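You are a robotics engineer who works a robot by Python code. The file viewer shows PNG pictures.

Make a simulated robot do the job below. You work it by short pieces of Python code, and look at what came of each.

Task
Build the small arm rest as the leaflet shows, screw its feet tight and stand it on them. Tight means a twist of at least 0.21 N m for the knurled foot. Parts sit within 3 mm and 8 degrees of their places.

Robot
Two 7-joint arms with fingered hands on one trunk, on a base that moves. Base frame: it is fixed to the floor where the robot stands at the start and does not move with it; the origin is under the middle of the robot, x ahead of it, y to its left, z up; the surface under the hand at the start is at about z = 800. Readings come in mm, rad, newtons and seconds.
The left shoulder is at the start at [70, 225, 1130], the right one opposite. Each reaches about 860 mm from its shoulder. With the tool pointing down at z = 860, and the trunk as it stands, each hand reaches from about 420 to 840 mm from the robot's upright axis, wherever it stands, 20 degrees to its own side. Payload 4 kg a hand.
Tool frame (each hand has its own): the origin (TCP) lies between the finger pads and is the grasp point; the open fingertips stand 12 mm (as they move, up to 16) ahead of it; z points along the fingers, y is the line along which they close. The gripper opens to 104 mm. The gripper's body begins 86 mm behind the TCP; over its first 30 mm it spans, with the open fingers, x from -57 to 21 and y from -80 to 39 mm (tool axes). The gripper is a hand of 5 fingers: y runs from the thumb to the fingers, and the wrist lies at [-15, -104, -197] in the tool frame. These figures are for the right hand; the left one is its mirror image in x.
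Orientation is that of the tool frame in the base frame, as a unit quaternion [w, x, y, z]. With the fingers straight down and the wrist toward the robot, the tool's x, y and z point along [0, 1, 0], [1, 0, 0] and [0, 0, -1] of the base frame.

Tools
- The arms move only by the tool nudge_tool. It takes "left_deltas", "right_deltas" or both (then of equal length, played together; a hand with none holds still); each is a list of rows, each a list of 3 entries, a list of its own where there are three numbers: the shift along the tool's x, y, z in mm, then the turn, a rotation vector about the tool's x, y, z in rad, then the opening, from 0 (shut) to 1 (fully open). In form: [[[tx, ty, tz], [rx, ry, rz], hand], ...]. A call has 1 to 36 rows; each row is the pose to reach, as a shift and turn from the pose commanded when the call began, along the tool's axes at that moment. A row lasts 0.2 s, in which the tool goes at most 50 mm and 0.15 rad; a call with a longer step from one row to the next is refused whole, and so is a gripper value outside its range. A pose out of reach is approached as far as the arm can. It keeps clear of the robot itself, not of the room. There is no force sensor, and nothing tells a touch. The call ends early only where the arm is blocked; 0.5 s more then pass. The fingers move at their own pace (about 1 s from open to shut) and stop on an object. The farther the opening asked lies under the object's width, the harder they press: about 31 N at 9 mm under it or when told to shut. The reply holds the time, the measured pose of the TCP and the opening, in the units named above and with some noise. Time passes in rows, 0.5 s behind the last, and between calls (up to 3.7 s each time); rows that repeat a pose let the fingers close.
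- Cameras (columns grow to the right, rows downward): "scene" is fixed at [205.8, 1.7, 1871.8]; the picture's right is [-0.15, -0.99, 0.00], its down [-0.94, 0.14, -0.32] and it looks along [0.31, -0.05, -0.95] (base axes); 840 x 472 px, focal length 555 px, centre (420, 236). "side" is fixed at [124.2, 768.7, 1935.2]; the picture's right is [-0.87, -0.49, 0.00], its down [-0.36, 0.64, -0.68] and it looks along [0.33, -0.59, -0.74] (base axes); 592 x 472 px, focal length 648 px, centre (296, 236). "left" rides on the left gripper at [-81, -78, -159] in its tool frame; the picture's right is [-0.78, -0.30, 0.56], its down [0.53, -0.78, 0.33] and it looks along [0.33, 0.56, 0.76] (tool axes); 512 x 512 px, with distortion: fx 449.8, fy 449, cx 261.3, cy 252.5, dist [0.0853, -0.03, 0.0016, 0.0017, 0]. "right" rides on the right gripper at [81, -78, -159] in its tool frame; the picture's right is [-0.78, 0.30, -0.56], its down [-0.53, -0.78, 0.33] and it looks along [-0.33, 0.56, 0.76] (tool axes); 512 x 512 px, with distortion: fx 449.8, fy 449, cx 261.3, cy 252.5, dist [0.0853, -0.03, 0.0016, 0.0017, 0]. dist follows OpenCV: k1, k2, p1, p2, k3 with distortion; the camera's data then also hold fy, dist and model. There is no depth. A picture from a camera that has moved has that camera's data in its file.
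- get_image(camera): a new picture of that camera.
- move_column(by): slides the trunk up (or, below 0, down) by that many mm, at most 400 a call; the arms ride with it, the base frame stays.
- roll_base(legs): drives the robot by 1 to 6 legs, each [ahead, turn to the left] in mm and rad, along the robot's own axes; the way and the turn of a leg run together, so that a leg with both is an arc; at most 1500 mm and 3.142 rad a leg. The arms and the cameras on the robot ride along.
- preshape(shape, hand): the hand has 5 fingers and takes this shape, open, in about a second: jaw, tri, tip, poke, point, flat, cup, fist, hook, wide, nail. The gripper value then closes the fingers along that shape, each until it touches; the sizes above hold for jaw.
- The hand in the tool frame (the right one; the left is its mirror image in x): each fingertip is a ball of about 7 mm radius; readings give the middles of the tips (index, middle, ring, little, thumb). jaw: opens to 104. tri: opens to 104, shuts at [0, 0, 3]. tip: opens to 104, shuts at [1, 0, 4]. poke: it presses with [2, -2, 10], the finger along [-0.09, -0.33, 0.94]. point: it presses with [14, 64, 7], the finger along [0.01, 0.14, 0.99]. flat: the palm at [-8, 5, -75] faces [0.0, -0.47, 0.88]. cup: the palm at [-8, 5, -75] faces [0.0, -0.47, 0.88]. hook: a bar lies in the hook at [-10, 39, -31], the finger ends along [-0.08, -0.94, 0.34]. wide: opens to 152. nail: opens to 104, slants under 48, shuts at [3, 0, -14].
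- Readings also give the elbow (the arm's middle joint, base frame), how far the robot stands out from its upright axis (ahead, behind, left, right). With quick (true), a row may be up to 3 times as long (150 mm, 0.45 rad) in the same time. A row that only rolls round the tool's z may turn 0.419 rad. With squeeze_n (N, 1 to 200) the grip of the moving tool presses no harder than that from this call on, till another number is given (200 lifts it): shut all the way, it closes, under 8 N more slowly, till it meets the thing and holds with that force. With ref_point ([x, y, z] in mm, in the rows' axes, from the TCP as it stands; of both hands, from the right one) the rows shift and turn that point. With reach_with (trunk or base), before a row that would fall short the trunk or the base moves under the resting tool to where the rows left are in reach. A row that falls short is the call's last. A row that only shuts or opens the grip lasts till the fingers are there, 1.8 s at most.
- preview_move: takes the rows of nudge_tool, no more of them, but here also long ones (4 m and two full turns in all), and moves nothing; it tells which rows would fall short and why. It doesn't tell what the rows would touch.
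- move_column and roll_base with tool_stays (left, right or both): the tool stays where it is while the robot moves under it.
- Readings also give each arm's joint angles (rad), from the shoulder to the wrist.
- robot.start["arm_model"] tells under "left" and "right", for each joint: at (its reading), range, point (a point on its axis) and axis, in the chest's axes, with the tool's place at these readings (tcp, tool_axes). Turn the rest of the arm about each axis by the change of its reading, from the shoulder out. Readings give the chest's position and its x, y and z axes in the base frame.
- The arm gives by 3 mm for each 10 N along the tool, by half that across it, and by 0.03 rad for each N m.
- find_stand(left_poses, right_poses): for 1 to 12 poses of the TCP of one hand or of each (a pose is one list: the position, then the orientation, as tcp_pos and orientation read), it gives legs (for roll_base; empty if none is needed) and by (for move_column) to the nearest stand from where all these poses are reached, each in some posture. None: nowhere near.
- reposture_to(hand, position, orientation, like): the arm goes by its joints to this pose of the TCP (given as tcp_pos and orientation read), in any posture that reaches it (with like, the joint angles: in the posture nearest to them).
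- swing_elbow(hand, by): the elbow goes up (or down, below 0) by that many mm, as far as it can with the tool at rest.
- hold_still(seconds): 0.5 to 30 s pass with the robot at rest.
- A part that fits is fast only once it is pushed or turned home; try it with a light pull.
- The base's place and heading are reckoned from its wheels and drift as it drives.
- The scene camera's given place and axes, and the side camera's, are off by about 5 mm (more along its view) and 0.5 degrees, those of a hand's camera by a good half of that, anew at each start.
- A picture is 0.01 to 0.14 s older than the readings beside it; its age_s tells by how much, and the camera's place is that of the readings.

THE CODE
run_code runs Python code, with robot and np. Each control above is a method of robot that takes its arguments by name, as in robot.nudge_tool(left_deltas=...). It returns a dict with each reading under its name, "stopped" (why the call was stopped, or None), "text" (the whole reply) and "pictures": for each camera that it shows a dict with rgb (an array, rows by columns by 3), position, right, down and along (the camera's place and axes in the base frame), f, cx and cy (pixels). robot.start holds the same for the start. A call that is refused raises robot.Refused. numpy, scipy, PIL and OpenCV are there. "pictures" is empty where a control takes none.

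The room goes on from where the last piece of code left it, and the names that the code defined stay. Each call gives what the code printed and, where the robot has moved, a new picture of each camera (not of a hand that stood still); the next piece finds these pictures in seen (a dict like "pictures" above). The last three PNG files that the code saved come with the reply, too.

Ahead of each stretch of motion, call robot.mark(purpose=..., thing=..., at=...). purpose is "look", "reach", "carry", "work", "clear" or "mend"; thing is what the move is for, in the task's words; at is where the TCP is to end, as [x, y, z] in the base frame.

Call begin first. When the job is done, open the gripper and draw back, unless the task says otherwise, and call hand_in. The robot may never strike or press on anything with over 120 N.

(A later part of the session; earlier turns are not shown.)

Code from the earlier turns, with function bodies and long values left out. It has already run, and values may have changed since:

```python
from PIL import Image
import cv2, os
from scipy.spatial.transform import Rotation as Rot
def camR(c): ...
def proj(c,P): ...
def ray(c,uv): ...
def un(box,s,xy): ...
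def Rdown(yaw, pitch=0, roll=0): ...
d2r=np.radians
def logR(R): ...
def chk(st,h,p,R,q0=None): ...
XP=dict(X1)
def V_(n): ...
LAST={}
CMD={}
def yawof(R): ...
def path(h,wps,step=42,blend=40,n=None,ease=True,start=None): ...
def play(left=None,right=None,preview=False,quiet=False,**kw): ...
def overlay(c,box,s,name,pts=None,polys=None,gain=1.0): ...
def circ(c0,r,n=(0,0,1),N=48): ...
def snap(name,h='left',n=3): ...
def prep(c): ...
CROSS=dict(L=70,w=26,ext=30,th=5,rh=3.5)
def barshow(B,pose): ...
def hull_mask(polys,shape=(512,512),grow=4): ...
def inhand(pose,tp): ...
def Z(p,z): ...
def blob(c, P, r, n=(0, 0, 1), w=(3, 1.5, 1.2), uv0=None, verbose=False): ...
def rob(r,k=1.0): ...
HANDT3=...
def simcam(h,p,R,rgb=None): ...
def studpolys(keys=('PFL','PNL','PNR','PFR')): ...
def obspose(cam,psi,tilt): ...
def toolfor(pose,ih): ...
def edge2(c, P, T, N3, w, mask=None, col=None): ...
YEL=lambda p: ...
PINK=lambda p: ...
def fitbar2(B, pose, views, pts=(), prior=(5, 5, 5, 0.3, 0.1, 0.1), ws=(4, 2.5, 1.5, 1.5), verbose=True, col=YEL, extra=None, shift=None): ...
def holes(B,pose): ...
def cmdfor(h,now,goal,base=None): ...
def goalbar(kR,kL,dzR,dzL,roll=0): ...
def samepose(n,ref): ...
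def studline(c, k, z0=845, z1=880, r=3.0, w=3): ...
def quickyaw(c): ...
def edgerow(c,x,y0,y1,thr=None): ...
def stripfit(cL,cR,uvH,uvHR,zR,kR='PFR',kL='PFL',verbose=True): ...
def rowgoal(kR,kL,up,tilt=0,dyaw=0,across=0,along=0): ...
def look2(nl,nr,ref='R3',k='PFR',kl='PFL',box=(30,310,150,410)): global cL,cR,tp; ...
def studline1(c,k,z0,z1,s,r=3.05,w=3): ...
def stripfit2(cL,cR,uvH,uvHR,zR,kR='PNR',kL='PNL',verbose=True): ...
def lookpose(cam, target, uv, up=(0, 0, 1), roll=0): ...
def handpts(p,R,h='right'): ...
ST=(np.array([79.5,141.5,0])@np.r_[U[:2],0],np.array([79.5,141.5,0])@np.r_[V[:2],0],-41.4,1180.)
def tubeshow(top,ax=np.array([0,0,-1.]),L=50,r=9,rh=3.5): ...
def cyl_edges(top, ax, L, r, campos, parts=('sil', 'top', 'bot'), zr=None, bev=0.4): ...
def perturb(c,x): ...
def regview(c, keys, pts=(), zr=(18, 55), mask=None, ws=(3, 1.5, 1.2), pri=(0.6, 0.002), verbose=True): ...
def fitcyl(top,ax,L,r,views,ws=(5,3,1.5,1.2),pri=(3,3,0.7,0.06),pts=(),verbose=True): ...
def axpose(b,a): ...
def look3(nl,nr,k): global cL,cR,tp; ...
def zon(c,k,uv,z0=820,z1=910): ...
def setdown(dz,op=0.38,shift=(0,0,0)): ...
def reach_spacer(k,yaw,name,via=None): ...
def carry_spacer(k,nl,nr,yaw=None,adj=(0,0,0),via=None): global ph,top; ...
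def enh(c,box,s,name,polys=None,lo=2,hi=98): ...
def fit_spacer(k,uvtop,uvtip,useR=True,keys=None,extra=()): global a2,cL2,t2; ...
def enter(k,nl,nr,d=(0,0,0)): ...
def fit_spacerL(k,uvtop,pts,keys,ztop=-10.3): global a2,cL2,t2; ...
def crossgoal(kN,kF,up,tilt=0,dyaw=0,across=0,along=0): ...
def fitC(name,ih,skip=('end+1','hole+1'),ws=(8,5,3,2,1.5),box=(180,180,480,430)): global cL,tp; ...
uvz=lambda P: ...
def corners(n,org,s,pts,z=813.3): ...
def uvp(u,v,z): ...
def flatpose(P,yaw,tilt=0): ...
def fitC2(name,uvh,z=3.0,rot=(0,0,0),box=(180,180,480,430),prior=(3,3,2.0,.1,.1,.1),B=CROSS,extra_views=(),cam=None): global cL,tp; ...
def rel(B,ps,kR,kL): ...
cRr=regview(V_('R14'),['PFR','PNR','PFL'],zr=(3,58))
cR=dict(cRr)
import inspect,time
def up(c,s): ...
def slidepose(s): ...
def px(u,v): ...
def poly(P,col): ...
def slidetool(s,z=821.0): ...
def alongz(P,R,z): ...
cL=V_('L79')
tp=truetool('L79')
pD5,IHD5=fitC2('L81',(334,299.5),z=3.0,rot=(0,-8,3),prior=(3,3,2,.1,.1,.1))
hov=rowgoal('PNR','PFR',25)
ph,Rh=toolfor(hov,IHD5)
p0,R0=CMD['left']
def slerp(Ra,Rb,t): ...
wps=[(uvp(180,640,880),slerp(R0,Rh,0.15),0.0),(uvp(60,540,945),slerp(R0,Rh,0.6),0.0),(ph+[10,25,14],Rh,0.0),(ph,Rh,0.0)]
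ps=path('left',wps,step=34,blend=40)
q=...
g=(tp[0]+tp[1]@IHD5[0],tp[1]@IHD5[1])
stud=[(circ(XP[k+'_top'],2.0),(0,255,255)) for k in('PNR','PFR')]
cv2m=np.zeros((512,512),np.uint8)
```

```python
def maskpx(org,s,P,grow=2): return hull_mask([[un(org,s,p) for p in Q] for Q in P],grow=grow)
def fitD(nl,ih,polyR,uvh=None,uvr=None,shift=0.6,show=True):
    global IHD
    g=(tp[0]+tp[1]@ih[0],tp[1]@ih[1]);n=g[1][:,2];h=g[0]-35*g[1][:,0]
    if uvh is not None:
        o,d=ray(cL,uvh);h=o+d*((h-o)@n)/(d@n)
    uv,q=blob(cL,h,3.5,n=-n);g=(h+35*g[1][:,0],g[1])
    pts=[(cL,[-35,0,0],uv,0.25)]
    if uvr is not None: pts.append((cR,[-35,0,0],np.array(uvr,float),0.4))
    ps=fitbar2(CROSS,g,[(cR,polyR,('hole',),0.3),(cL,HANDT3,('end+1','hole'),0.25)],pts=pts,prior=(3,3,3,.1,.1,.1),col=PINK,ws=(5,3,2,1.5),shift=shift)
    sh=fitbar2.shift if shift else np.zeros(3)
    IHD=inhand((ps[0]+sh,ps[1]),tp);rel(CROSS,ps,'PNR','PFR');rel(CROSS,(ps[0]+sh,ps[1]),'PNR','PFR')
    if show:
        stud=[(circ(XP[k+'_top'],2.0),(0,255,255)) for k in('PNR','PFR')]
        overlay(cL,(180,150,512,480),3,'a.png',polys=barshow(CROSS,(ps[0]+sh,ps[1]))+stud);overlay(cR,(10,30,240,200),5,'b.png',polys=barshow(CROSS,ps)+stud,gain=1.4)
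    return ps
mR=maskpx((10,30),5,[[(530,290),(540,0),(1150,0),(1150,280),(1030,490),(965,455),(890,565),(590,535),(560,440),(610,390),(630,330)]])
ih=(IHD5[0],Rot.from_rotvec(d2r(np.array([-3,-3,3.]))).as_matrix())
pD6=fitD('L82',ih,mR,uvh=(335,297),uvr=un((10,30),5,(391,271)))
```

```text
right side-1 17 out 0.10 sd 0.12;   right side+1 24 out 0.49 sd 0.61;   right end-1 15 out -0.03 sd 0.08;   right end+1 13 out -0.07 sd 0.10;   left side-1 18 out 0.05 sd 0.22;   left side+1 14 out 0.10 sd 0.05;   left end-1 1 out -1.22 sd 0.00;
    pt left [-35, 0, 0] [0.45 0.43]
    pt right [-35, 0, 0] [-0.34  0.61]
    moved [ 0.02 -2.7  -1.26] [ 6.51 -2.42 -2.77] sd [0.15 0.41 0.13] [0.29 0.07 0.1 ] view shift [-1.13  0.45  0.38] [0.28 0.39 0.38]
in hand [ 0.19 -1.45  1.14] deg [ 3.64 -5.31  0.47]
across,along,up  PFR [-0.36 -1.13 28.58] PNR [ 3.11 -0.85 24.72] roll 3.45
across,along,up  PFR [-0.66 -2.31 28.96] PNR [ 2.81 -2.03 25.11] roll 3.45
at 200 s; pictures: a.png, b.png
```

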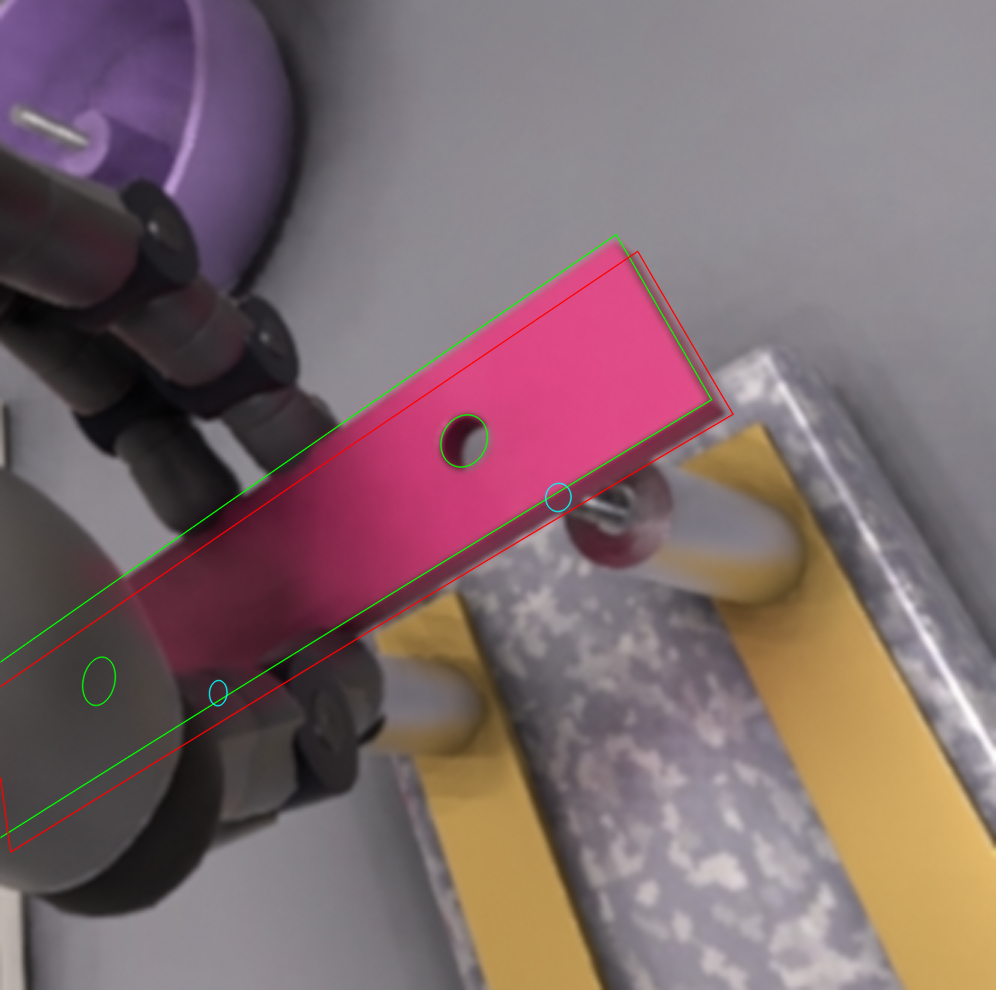

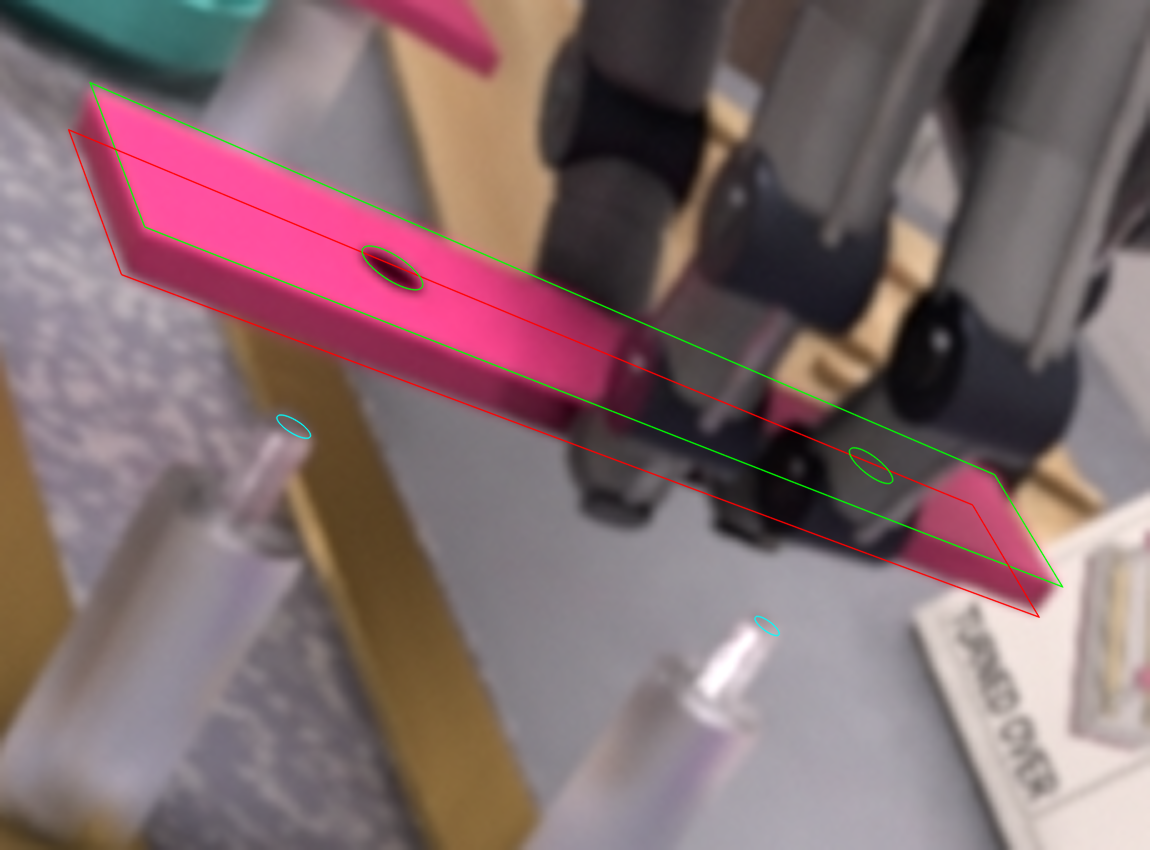

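```python
def gray(c): return cv2.GaussianBlur(np.asarray(c['rgb'],np.float32).mean(2),(0,0),0.8)
def track(c0,c1,uvs,hw=14):
    A=gray(c0);B=gray(c1);out=[]
    for u,v in uvs:
        u=int(u);v=int(v);T=A[max(0,v-hw):v+hw,max(0,u-hw):u+hw];W=np.array([[1,0,max(0,u-hw)],[0,1,max(0,v-hw)]],np.float32);W0=W.copy()
        try:
            cc,W=cv2.findTransformECC(T,B,W,cv2.MOTION_TRANSLATION,(3,60,1e-5),None,1);out.append((W[0,2]-W0[0,2],W[1,2]-W0[1,2],cc))
        except cv2.error: out.append((np.nan,np.nan,0))
    return np.array(out)
uvs=[(20,240),(60,250),(100,255),(125,262),(135,232),(35,212),(215,175),(265,185),(300,160),(330,100),(400,110),(205,215)]
print(np.c_[uvs,track(cRr,cR,uvs)])
c29=V_('R29');print('given now',c29['position'],'registered',cRr['position'],np.degrees(logR(camR(c29).T@camR(cRr))))
Image.fromarray(np.hstack([overlay(cRr,(0,60,256,316),3,None,polys=[circ(XP[k+'_top'],2.0) for k in('PNR','PFR')],gain=1.3),overlay(cR,(0,60,256,316),3,None,polys=[circ(XP[k+'_top'],2.0) for k in('PNR','PFR')],gain=1.3)])).save('a.png')
```

```text
[[ 20.   240.    -0.09  -0.6    1.  ]
 [ 60.   250.     0.1   -0.69   0.99]
 [100.   255.    -0.06  -0.13   0.93]
 [125.   262.    -0.26  -0.49   0.98]
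 [135.   232.     0.86   0.59   0.95]
 [ 35.   212.    11.52   0.26   0.71]
 [215.   175.     0.19  -0.42   0.99]
 [265.   185.     0.13  -0.48   1.  ]
 [300.   160.     0.09  -0.5    1.  ]
 [330.   100.     0.12  -0.64   1.  ]
 [400.   110.     0.22  -0.59   1.  ]
 [205.   215.     0.48   0.27   1.  ]]
given now [ 225.29 -524.37 1021.19] registered [ 226.06 -524.61 1020.84] [ 0.09  0.24 -0.08]
at 200 s; pictures: a.png
```

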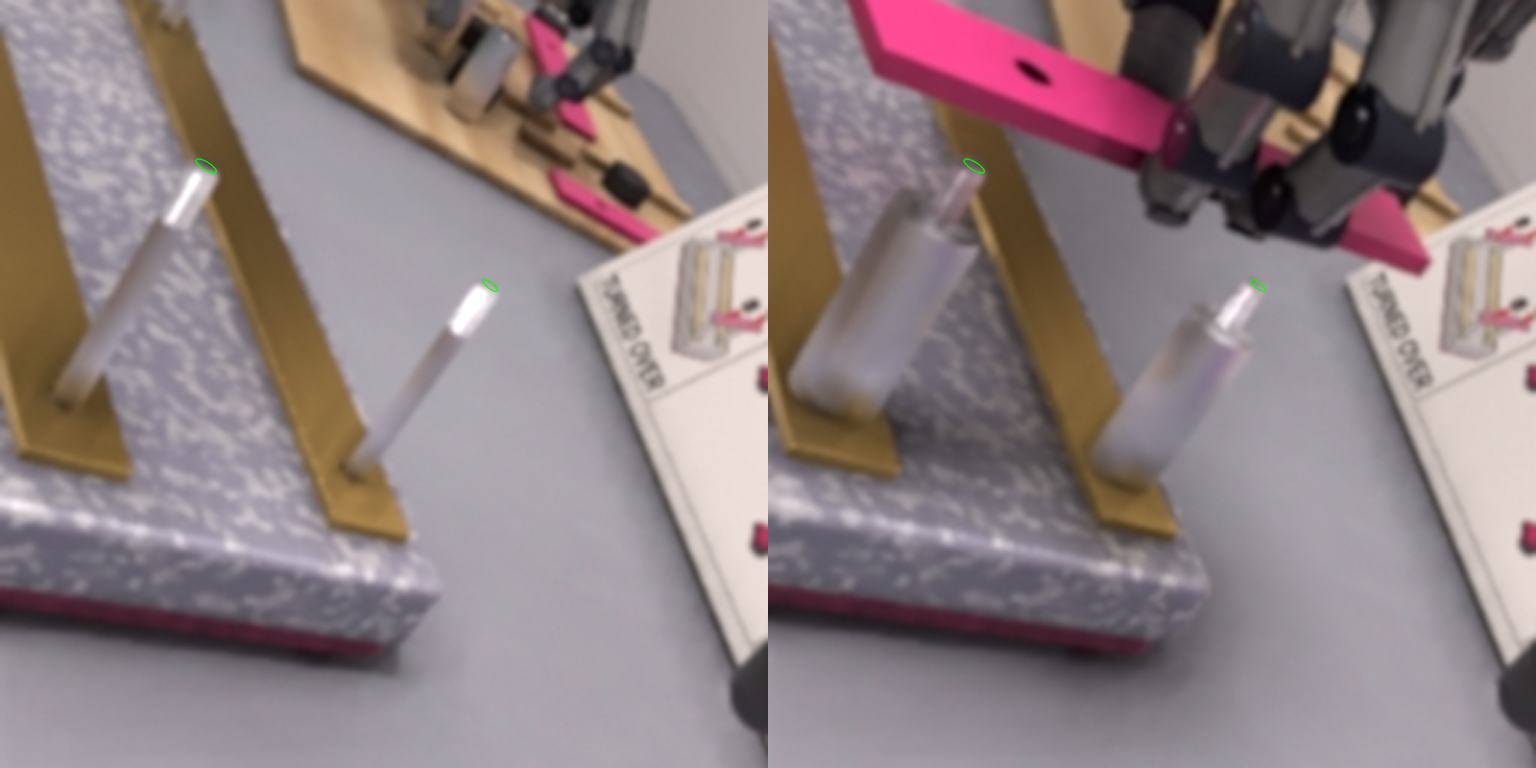

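```python
print('spacer top in left view',proj(cL,Z(XP['PNR_top'],884.8)),un((180,150),3,(617,517)))
cRr=dict(cRr);cRr['cx']+=0.1;cRr['cy']-=0.55;cRr['rgb']=cR['rgb'];cR=dict(cRr)
pD6=fitD('L82',IHD,mR,uvh=(335,297),uvr=un((10,30),5,(391,271)),show=False)
goal=rowgoal('PNR','PFR',10.5,tilt=2.5,along=0.2)
pc,Rc=cmdfor('left',pD6,goal);p0,R0=CMD['left'];print(pc-p0,np.degrees(logR(Rc@R0.T)))
ps=[(p0+(pc-p0)*[f,f,g_],slerp(R0,Rc,f),0.0) for f,g_ in[(.45,.25),(.85,.6),(1,.88),(1,1)]]
r=play(left=ps,squeeze_n=10)
look3('L83','R30',None)
g=(tp[0]+tp[1]@IHD[0],tp[1]@IHD[1])
overlay(cL,(180,150,512,480),3,'a.png',polys=barshow(CROSS,g)+stud)
overlay(cR,(0,50,230,220),5,'b.png',gain=1.4)
```

```text
spacer top in left view [[382.66 320.87]] [385.67 322.33]
   right side-1 17 out 0.10 sd 0.12;   right side+1 24 out 0.52 sd 0.61;   right end-1 15 out -0.02 sd 0.07;   right end+1 13 out -0.06 sd 0.11;   left side-1 18 out 0.07 sd 0.22;   left side+1 14 out 0.10 sd 0.05;   left end-1 1 out -1.07 sd 0.00;
    pt left [-35, 0, 0] [0.45 0.42]
    pt right [-35, 0, 0] [-0.33  0.64]
    moved [1.29 0.64 0.71] [-0.07 -0.04  0.02] sd [0.17 0.38 0.17] [0.29 0.07 0.1 ] view shift [-1.08  0.5   0.54] [0.28 0.38 0.38]
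in hand [ 0.25 -1.38  1.3 ] deg [ 3.57 -5.35  0.48]
across,along,up  PFR [-0.23 -1.09 28.26] PNR [ 3.22 -0.81 24.45] roll 3.38
across,along,up  PFR [-0.58 -2.22 28.79] PNR [ 2.87 -1.94 24.99] roll 3.38
[  1.42   1.41 -15.9 ] [-3.3   0.98 -3.  ]
t 201.2 stopped None chest [79.1, 141.6, 1182.0]
left [ 412.  -289.7  909.5] yaw -97.00 zaxis [ 0.128 -0.071 -0.989] err [ 0.01 -2.46 -1.64] [0.007  0.0008 0.0013] w 21.4 elbow [560.3, 87.3, 1193.7] q [1.63, 0.213, -1.887, 1.655, 1.002, -0.745, 0.757]
campose [ 411.37 -289.06  910.58] yaw -97.04 minus cmd [-0.62 -1.82 -0.56] [ 0.0052 -0.0004  0.0006]
[[-9.0, 16.2, 5.7], [8.8, 16.9, 2.6], [-0.5, -20.1, 3.1]]
at 201 s; pictures: scene, left, side, a.png, b.png
```

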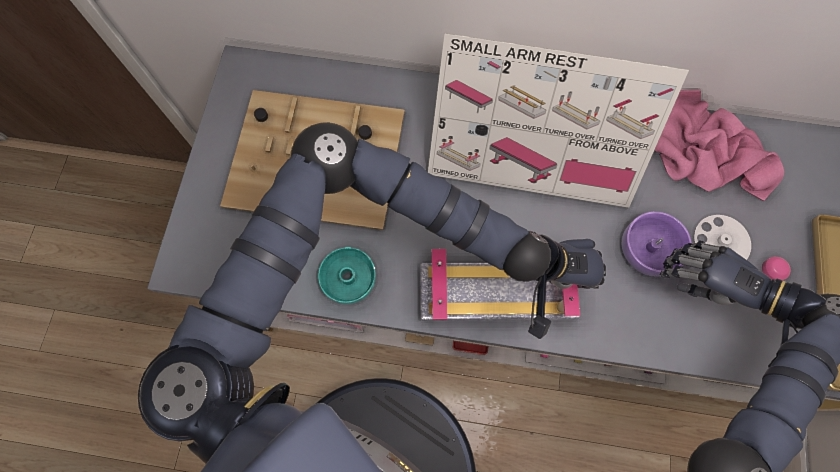

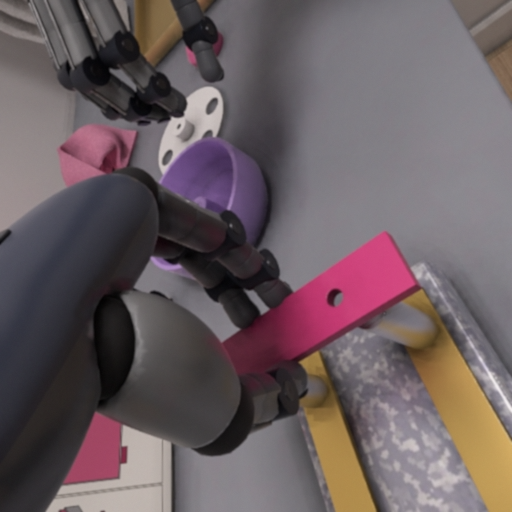

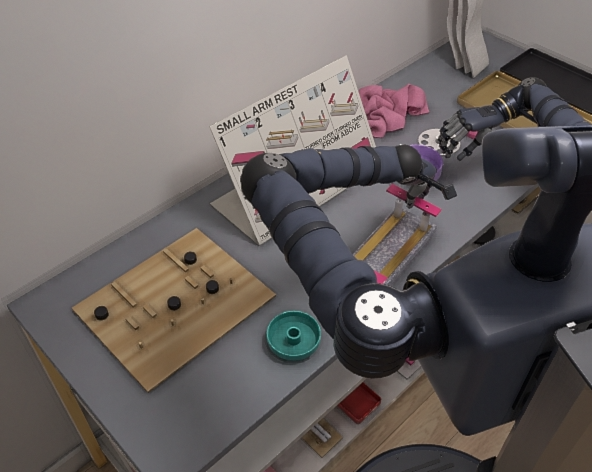

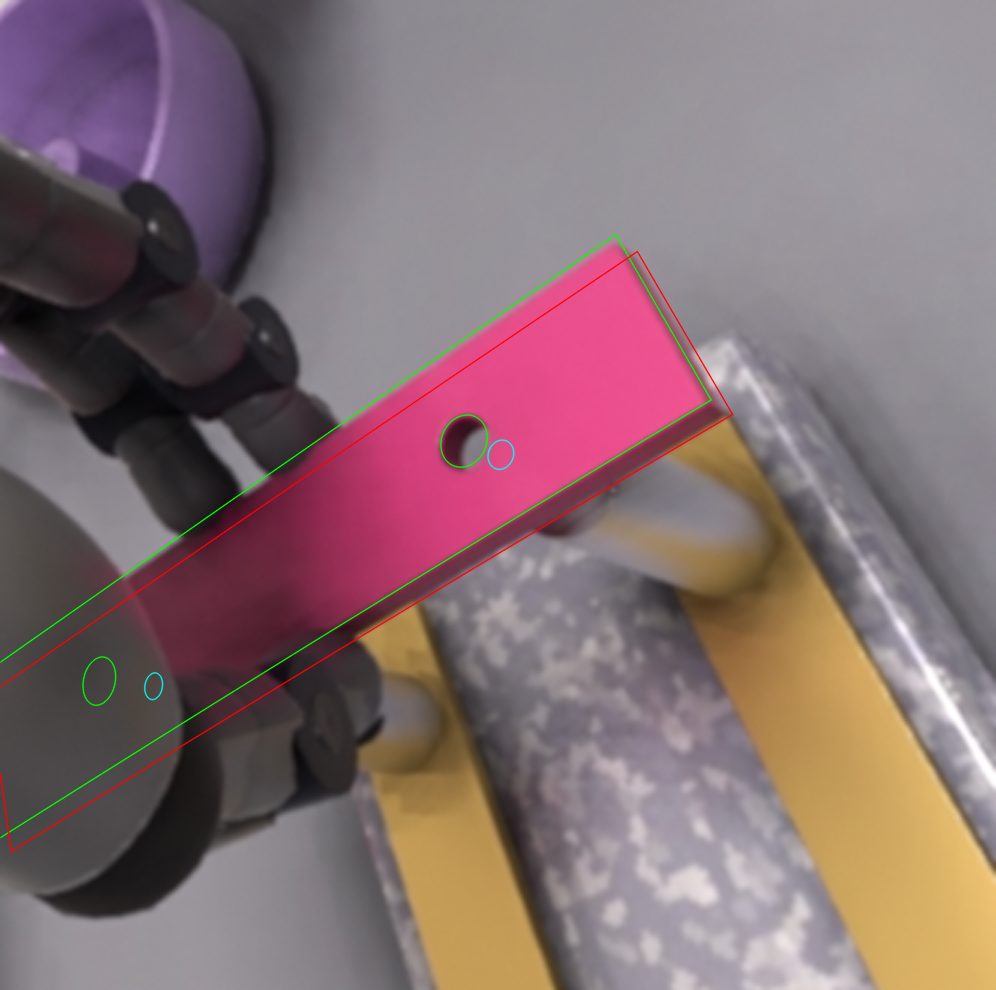

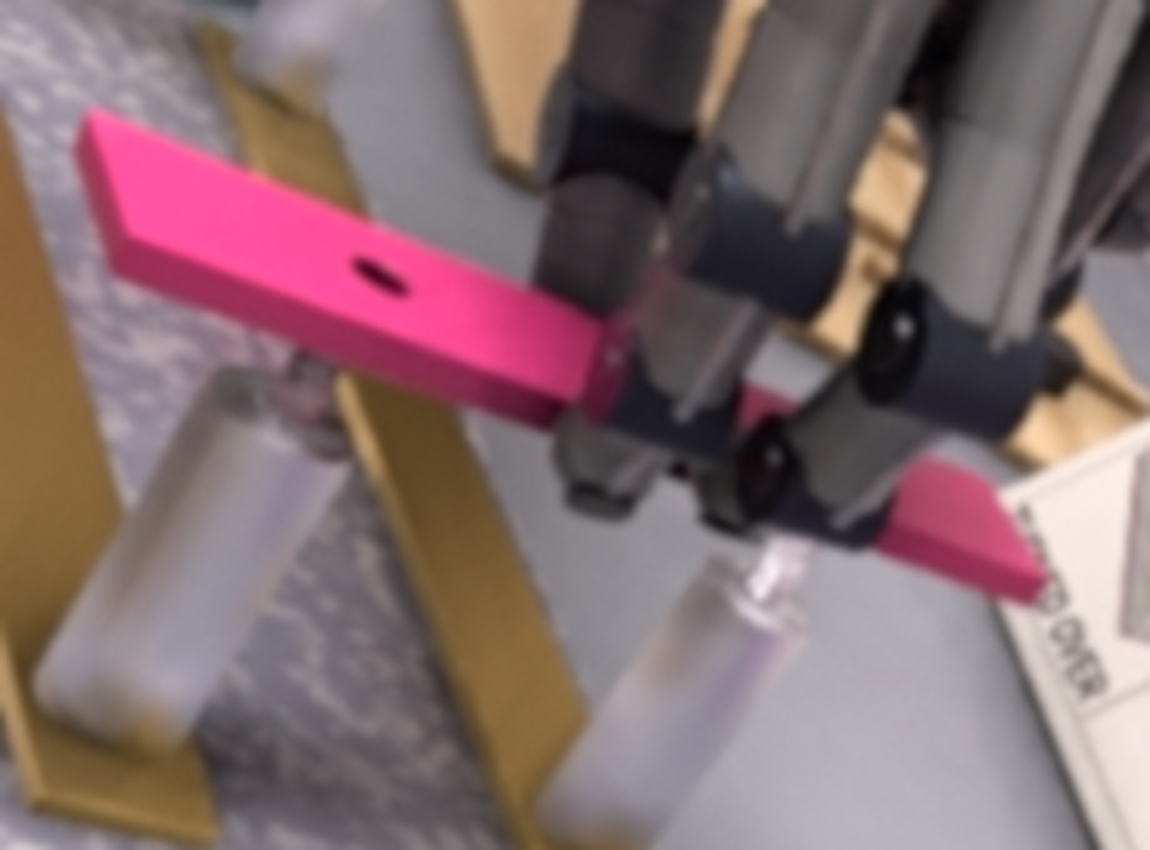

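```python
mR=maskpx((0,50),5,[[(525,300),(540,0),(1150,0),(1150,280),(1000,445),(915,455),(870,560),(580,530),(545,440),(585,390),(605,325)]])
pD7=fitD('L83',IHD,mR,uvr=un((0,50),5,(381,277)))
overlay(cR,(0,50,230,220),5,'b.png',polys=barshow(CROSS,pD7)+stud+tubeshow(Z(XP['PNR_top'],884.8),np.array([0,0,-1.]),50,8,3.3)+tubeshow(Z(XP['PFR_top'],884.8),np.array([0,0,-1.]),50,8,3.3),gain=1.4)
overlay(cL,(250,230,480,440),5,'a.png',polys=tubeshow(Z(XP['PNR_top'],884.8),np.array([0,0,-1.]),50,8,3.3)+tubeshow(Z(XP['PFR_top'],884.8),np.array([0,0,-1.]),50,8,3.3),gain=1.2)
print(studline(cL,'PNR',840,872,8.0))
```

```text
right side-1 19 out 0.11 sd 0.08;   right side+1 25 out 0.21 sd 0.28;   right end-1 15 out -0.02 sd 0.17;   right end+1 15 out -0.02 sd 0.18;   left side-1 17 out 0.07 sd 0.35;   left side+1 14 out 0.10 sd 0.05;   left end-1 1 out -1.24 sd 0.00;
    pt left [-35, 0, 0] [0.38 0.44]
    pt right [-35, 0, 0] [-0.11  0.47]
    moved [0.38 0.5  0.48] [ 0.2  -0.02  0.03] sd [0.15 0.35 0.15] [0.25 0.06 0.1 ] view shift [-0.3   0.7   0.61] [0.26 0.36 0.37]
in hand [ 0.28 -1.54  1.15] deg [ 3.77 -5.37  0.52]
across,along,up  PFR [ 0.03  0.46 11.01] PNR [0.43 0.61 8.01] roll 0.51
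across,along,up  PFR [-0.63  0.07 11.62] PNR [-0.23  0.22  8.62] roll 0.51
(array([ 0.85,  0.52, -0.  ]), np.float64(0.03924956256675449), np.float64(8.651867895827642))
at 201 s; pictures: b.png, a.png
```

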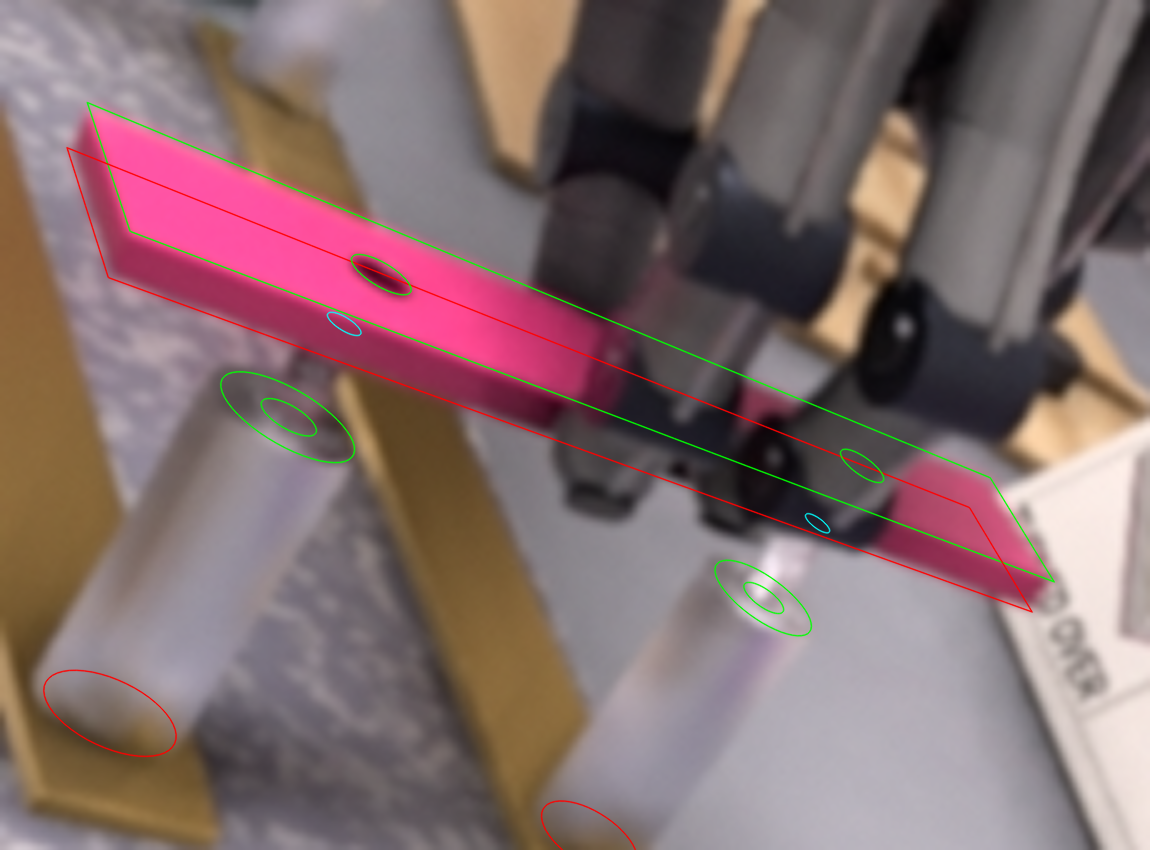

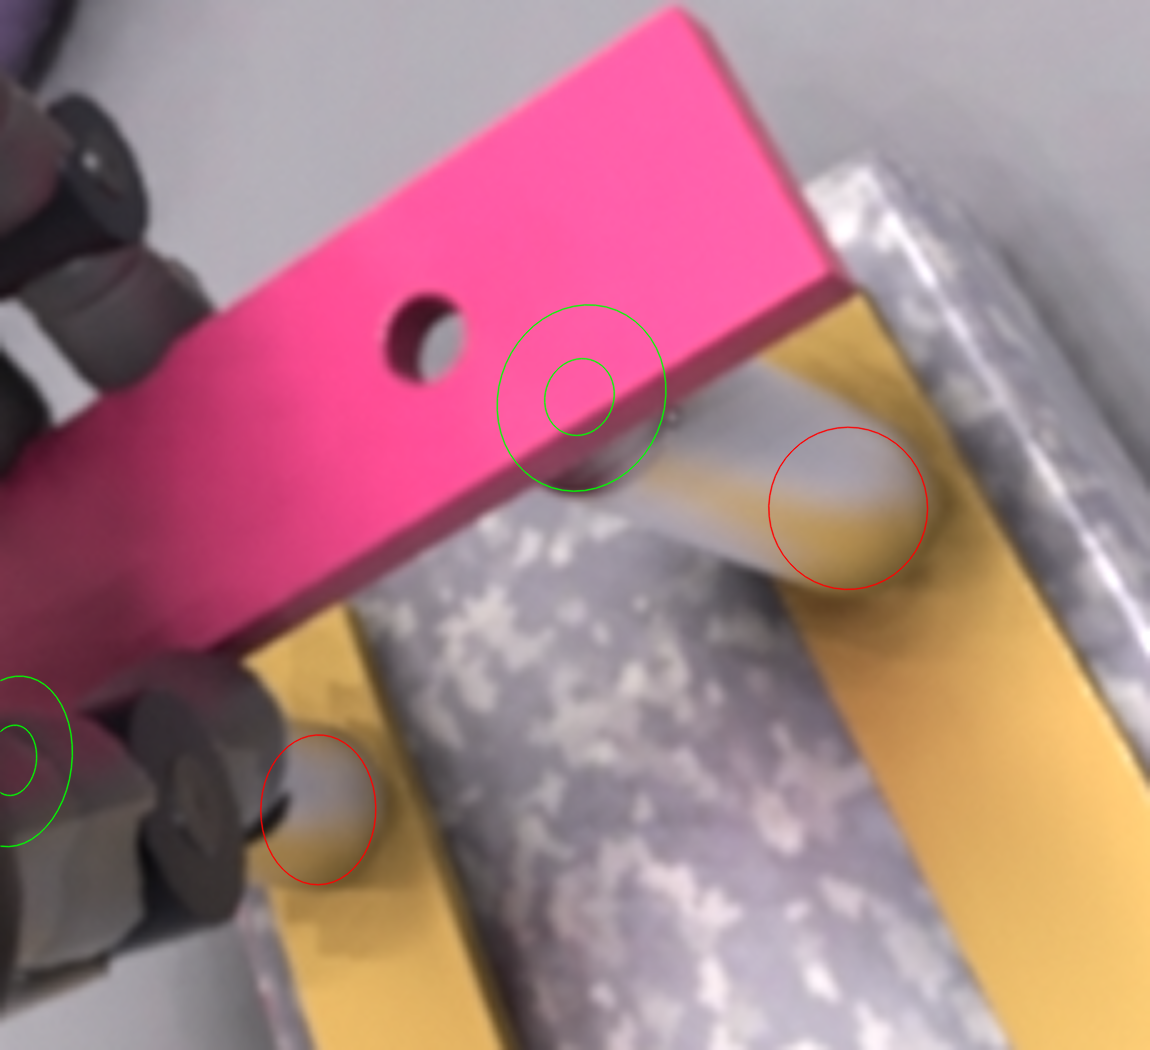

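```python
now=(pD7[0]+0.4*fitbar2.shift,pD7[1]);base=CMD['left']
seq=[(7.5,2.5),(5.0,2.3),(3.0,1.2),(1.0,0.3),(-1.0,0.0)]
ps=[cmdfor('left',now,rowgoal('PNR','PFR',u_,tilt=t_),base)+(0.0,) for u_,t_ in seq]
print([np.round(p[0]-base[0],2) for p in ps])
r=play(left=ps,squeeze_n=10)
look3('L84','R31',None)
g=(tp[0]+tp[1]@IHD[0],tp[1]@IHD[1]);rel(CROSS,g,'PNR','PFR')
overlay(cL,(250,230,480,440),5,'a.png',gain=1.2)
overlay(cR,(0,50,230,220),5,'b.png',gain=1.4,polys=barshow(CROSS,g))
```

```text
[array([-0.37,  0.04, -2.26]), array([-0.36,  0.03, -4.76]), array([-0.32,  0.03, -6.76]), array([-0.29,  0.02, -8.75]), array([ -0.28,   0.02, -10.75])]
t 202.6 stopped None chest [79.8, 140.5, 1181.9]
left [ 410.2 -287.7  901.4] yaw -97.41 zaxis [ 0.083 -0.075 -0.994] err [-1.51 -0.48  1.01] [ 0.0074  0.001  -0.0029] w 19.8 elbow [562.3, 89.6, 1185.4] q [1.599, 0.227, -1.885, 1.639, 1.019, -0.7, 0.733]
campose [ 410.61 -288.82  900.62] yaw -97.34 minus cmd [-1.1  -1.6   0.24] [ 0.0054  0.0004 -0.0016]
[[-9.0, 16.2, 5.7], [8.8, 16.9, 2.6], [0.3, -20.7, 3.2]]
across,along,up  PFR [-0.49 -0.73  0.11] PNR [-0.63 -0.64  0.17] roll 0.0
at 203 s; pictures: scene, left, side, a.png, b.png
```

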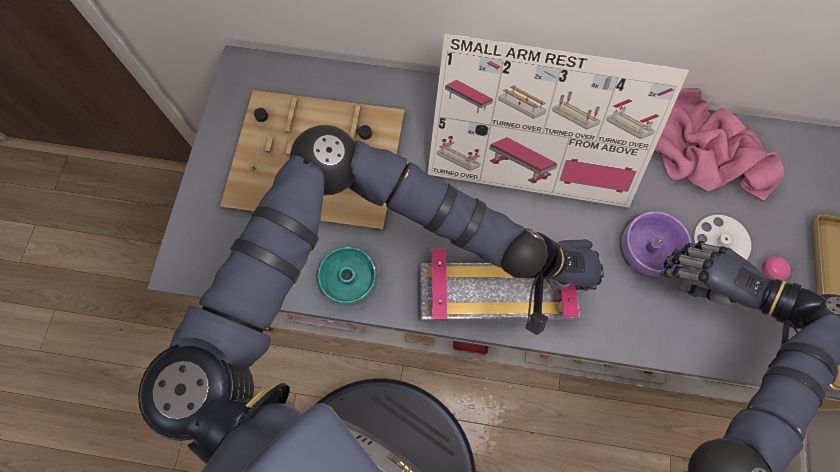

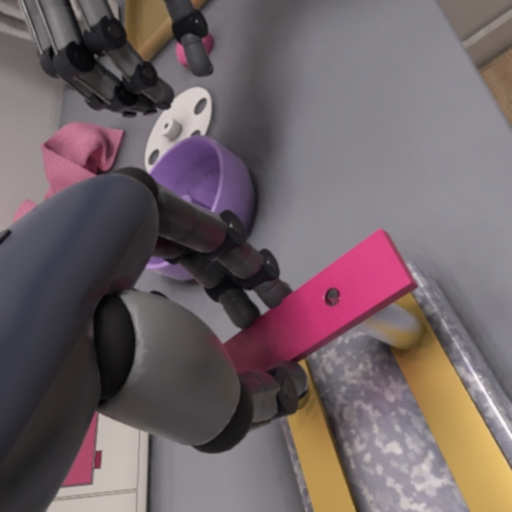

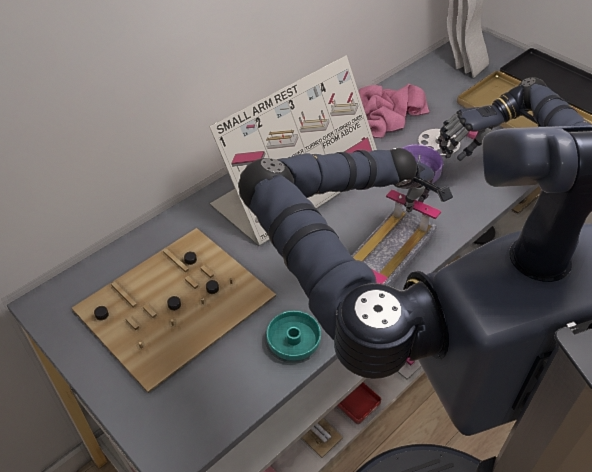

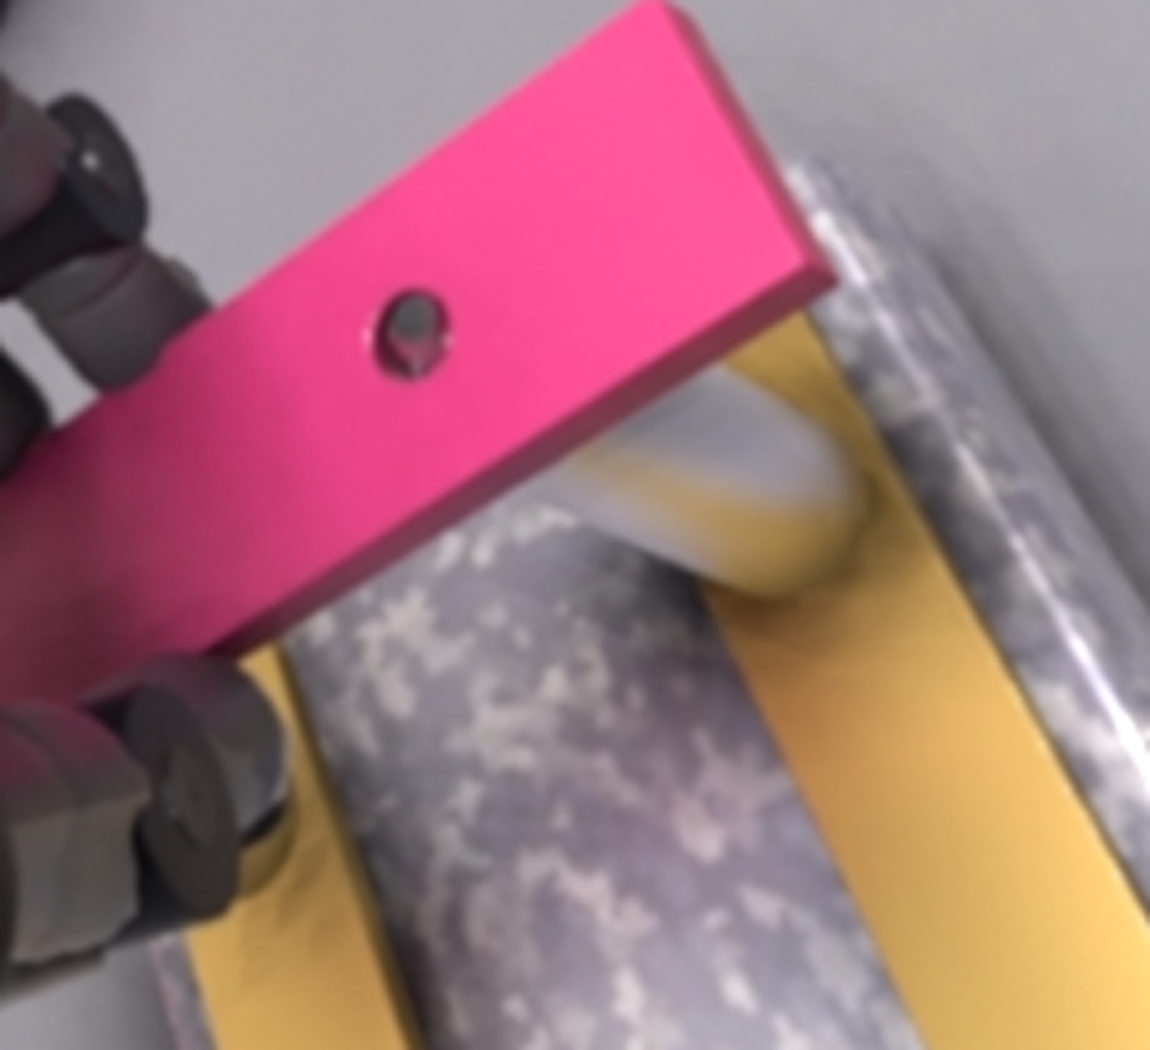

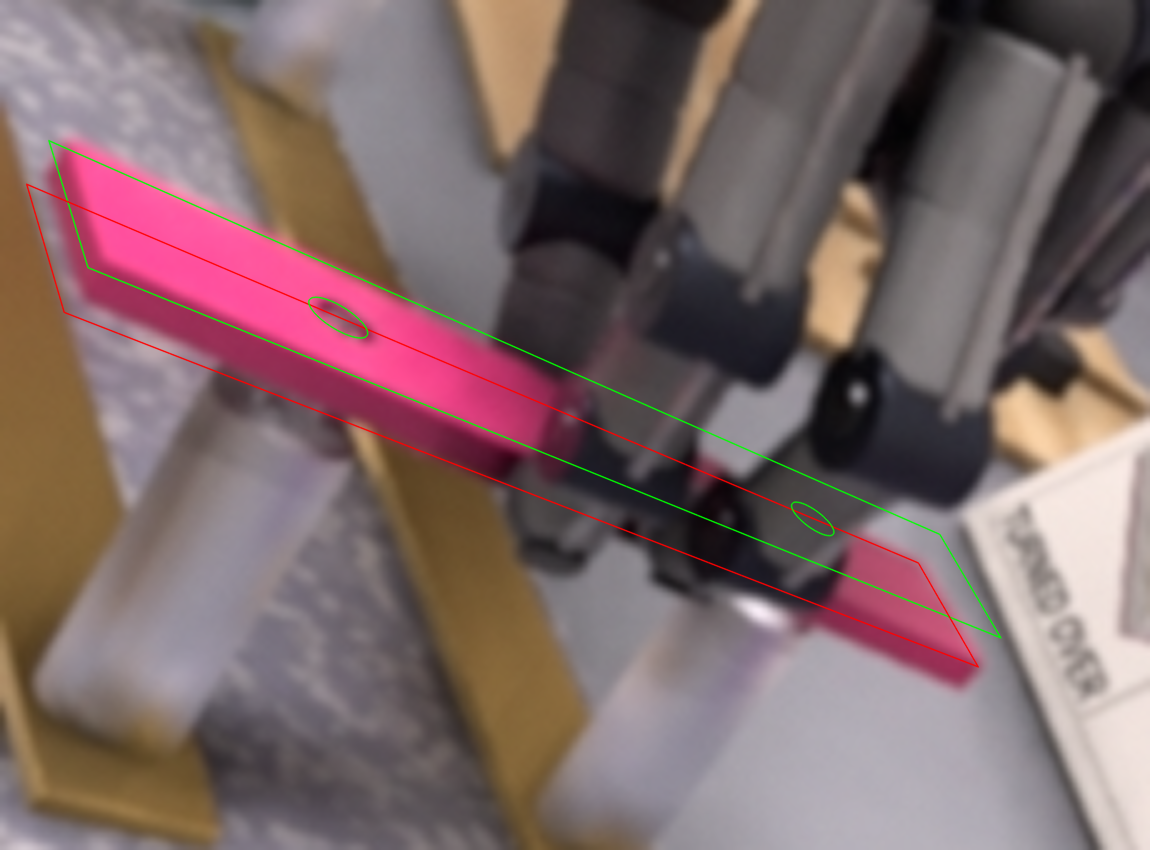

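```python
print(robot.start['arm_model']['left'])
qn=np.array(LAST['left_joint angles'])
for k in ['PFR','PNR','PFL','PNL']:
    P=Z(XP[k+'_top'],910);e,q0,mg,el=chk(ST,'left',P,Rdown(d2r(-97)),qn);print(k,e,q0.round(2))
    for sgn in(1,-1):
        q=q0.copy();out=[]
        for yw in np.arange(-97,-97+sgn*260,sgn*10):
            e,q,mg,el=chk(ST,'left',P,Rdown(d2r(yw)),q)
            out.append((int(yw),round(float(mg.min()),2),int(np.argmin(mg))))
            if e>1 or mg.min()<0.02: break
        print('  ',out[::2],out[-1],q.round(2),el.round())
```

```text
{'at': [0.8409, 1.05889, -0.40492, 2.18463, 1.05924, -1.71828, 0.73059], 'range': [[-1.15192, 2.96706], [-0.40143, 2.56563], [-2.56563, 2.56563], [0.03491, 2.51327], [-2.86234, 2.86234], [-2.00713, 2.00713], [-3.00197, 3.00197]], 'point': [[69.8, 154.9, 0.1], [69.8, 224.9, 0.1], [106.0, 311.3, -32.2], [207.7, 508.8, -98.6], [273.2, 455.3, -43.0], [378.6, 316.2, 75.2], [411.7, 316.2, 31.3]], 'axis': [[0.0, -1.0, -0.0001], [0.6667, 0.0, 0.7453], [-0.3651, -0.8718, 0.3266], [0.3345, -0.4502, -0.8279], [-0.4999, 0.66, -0.5609], [-0.5328, -0.7449, -0.4016], [-0.602, 0.0001, 0.7985]], 'slides': [False, False, False, False, False, False, False], 'tcp': [483.1, 301.2, -122.0], 'tool_axes': [[-0.0001, 1.0, -0.0002], [1.0, 0.0001, 0.0002], [0.0002, -0.0002, -1.0]]}
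PFR 4.463595573004072e-13 [ 1.47  0.27 -1.65  1.48  1.28 -0.83  0.34]
   [(-97, 0.67, 1), (-77, 0.64, 1), (-57, 0.57, 1), (-37, 0.47, 1), (-17, 0.34, 1), (3, 0.21, 1), (23, 0.09, 1), (43, 0.0, 1)] (43, 0.0, 1) [ 1.51 -0.4  -1.83  0.57  1.34 -1.91  2.45] [ 405.  -41. 1156.]
   [(-97, 0.67, 1), (-117, 0.64, 1), (-137, 0.55, 1), (-157, 0.42, 1), (-177, 0.22, 1)] (-187, 0.04, 1) [ 1.43 -0.36 -1.31  0.11  1.82 -1.77 -2.04] [ 416.  -35. 1144.]
PNR 1.9435745114446656e-13 [ 1.45  0.21 -1.65  1.63  1.11 -0.91  0.59]
   [(-97, 0.62, 1), (-77, 0.56, 1), (-57, 0.48, 1), (-37, 0.36, 1), (-17, 0.23, 1), (3, 0.11, 1), (23, 0.01, 1)] (23, 0.01, 1) [ 1.61 -0.39 -1.89  1.01  1.4  -1.83  2.5 ] [ 409.  -41. 1184.]
   [(-97, 0.62, 1), (-117, 0.61, 1), (-137, 0.55, 1), (-157, 0.45, 1), (-177, 0.32, 1), (-197, 0.14, 1)] (-207, 0.0, 1) [ 1.42 -0.4  -1.5   0.29  1.94 -1.85 -2.13] [ 403.  -40. 1138.]
PFL 2.748600265350276e-13 [ 1.44  0.97 -1.68  2.2   1.16 -0.83  0.37]
   [(-97, 0.32, 3), (-77, 0.22, 3), (-57, 0.17, 3), (-37, 0.19, 3), (-17, 0.25, 3), (3, 0.29, 5), (23, 0.16, 6), (43, 0.0, 6)] (43, 0.0, 6) [ 1.95  0.13 -2.22  1.88  1.74 -1.56  3.  ] [ 532.   81. 1292.]
   [(-97, 0.32, 3), (-117, 0.44, 3), (-137, 0.58, 3), (-157, 0.68, 5), (-177, 0.53, 5), (-197, 0.42, 5), (-217, 0.33, 5), (-237, 0.26, 5), (-257, 0.22, 5), (-277, 0.2, 5), (-297, 0.0, 6)] (-297, 0.0, 6) [ 1.75  0.23 -2.    1.74  1.76 -1.8  -3.  ] [ 561.   96. 1229.]
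PNL 1.7973558454326196e-13 [ 1.4   0.89 -1.69  2.38  0.93 -0.94  0.67]
   [(-97, 0.14, 3), (-77, 0.06, 3), (-57, 0.04, 3), (-37, 0.08, 3), (-17, 0.17, 3), (3, 0.18, 6), (23, 0.0, 6)] (23, 0.0, 6) [ 1.92  0.06 -2.11  2.09  1.58 -1.6   3.  ] [ 518.   59. 1284.]
   [(-97, 0.14, 3), (-117, 0.25, 3), (-137, 0.38, 3), (-157, 0.51, 3), (-177, 0.62, 5), (-197, 0.5, 5), (-217, 0.41, 5), (-237, 0.34, 5), (-257, 0.28, 5), (-277, 0.25, 5), (-297, 0.18, 6), (-317, 0.0, 6)] (-317, 0.0, 6) [ 1.8   0.1  -2.01  1.97  1.71 -1.74 -3.  ] [ 534.   62. 1247.]
at 203 s; pictures: none, as the robot has not moved
```

```python
p0,R0=CMD['left'];R1=R0@Rot.from_euler('y',d2r(2.0)).as_matrix();sh=np.array([0.4,-0.4,0])
ps=[(p0+sh*f+[0,0,-6.5*f],slerp(R0,R1,f),0.0) for f in(0.3,0.65,0.9,1.0)]+[(p0+sh+[0,0,-6.5],R1,0.38)]
r=play(left=ps,squeeze_n=10)
look3('L85','R32',None)
gD=rowgoal('PNR','PFR',-8.3)
overlay(cL,(200,200,480,440),4,'a.png',gain=1.1,polys=barshow(CROSS,gD))
overlay(cR,(0,50,230,220),5,'b.png',gain=1.4,polys=barshow(CROSS,gD))
```

```text
t 204.9 stopped None chest [79.7, 140.8, 1181.9]
left [ 413.1 -288.8  894.9] yaw -97.48 zaxis [ 0.117 -0.081 -0.99 ] err [ 0.99 -1.18  1.01] [ 0.0058  0.002  -0.0042] w 38.0 elbow [561.0, 85.4, 1181.4] q [1.59, 0.216, -1.892, 1.639, 0.967, -0.716, 0.757]
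campose [ 412.32 -289.44  894.69] yaw -97.44 minus cmd [ 0.21 -1.82  0.8 ] [ 0.0044  0.0027 -0.0036]
[[-9.0, 27.1, 5.3], [9.1, 26.7, 3.9], [-0.1, -27.9, 3.1]]
at 205 s; pictures: scene, left, side, a.png, b.png
```

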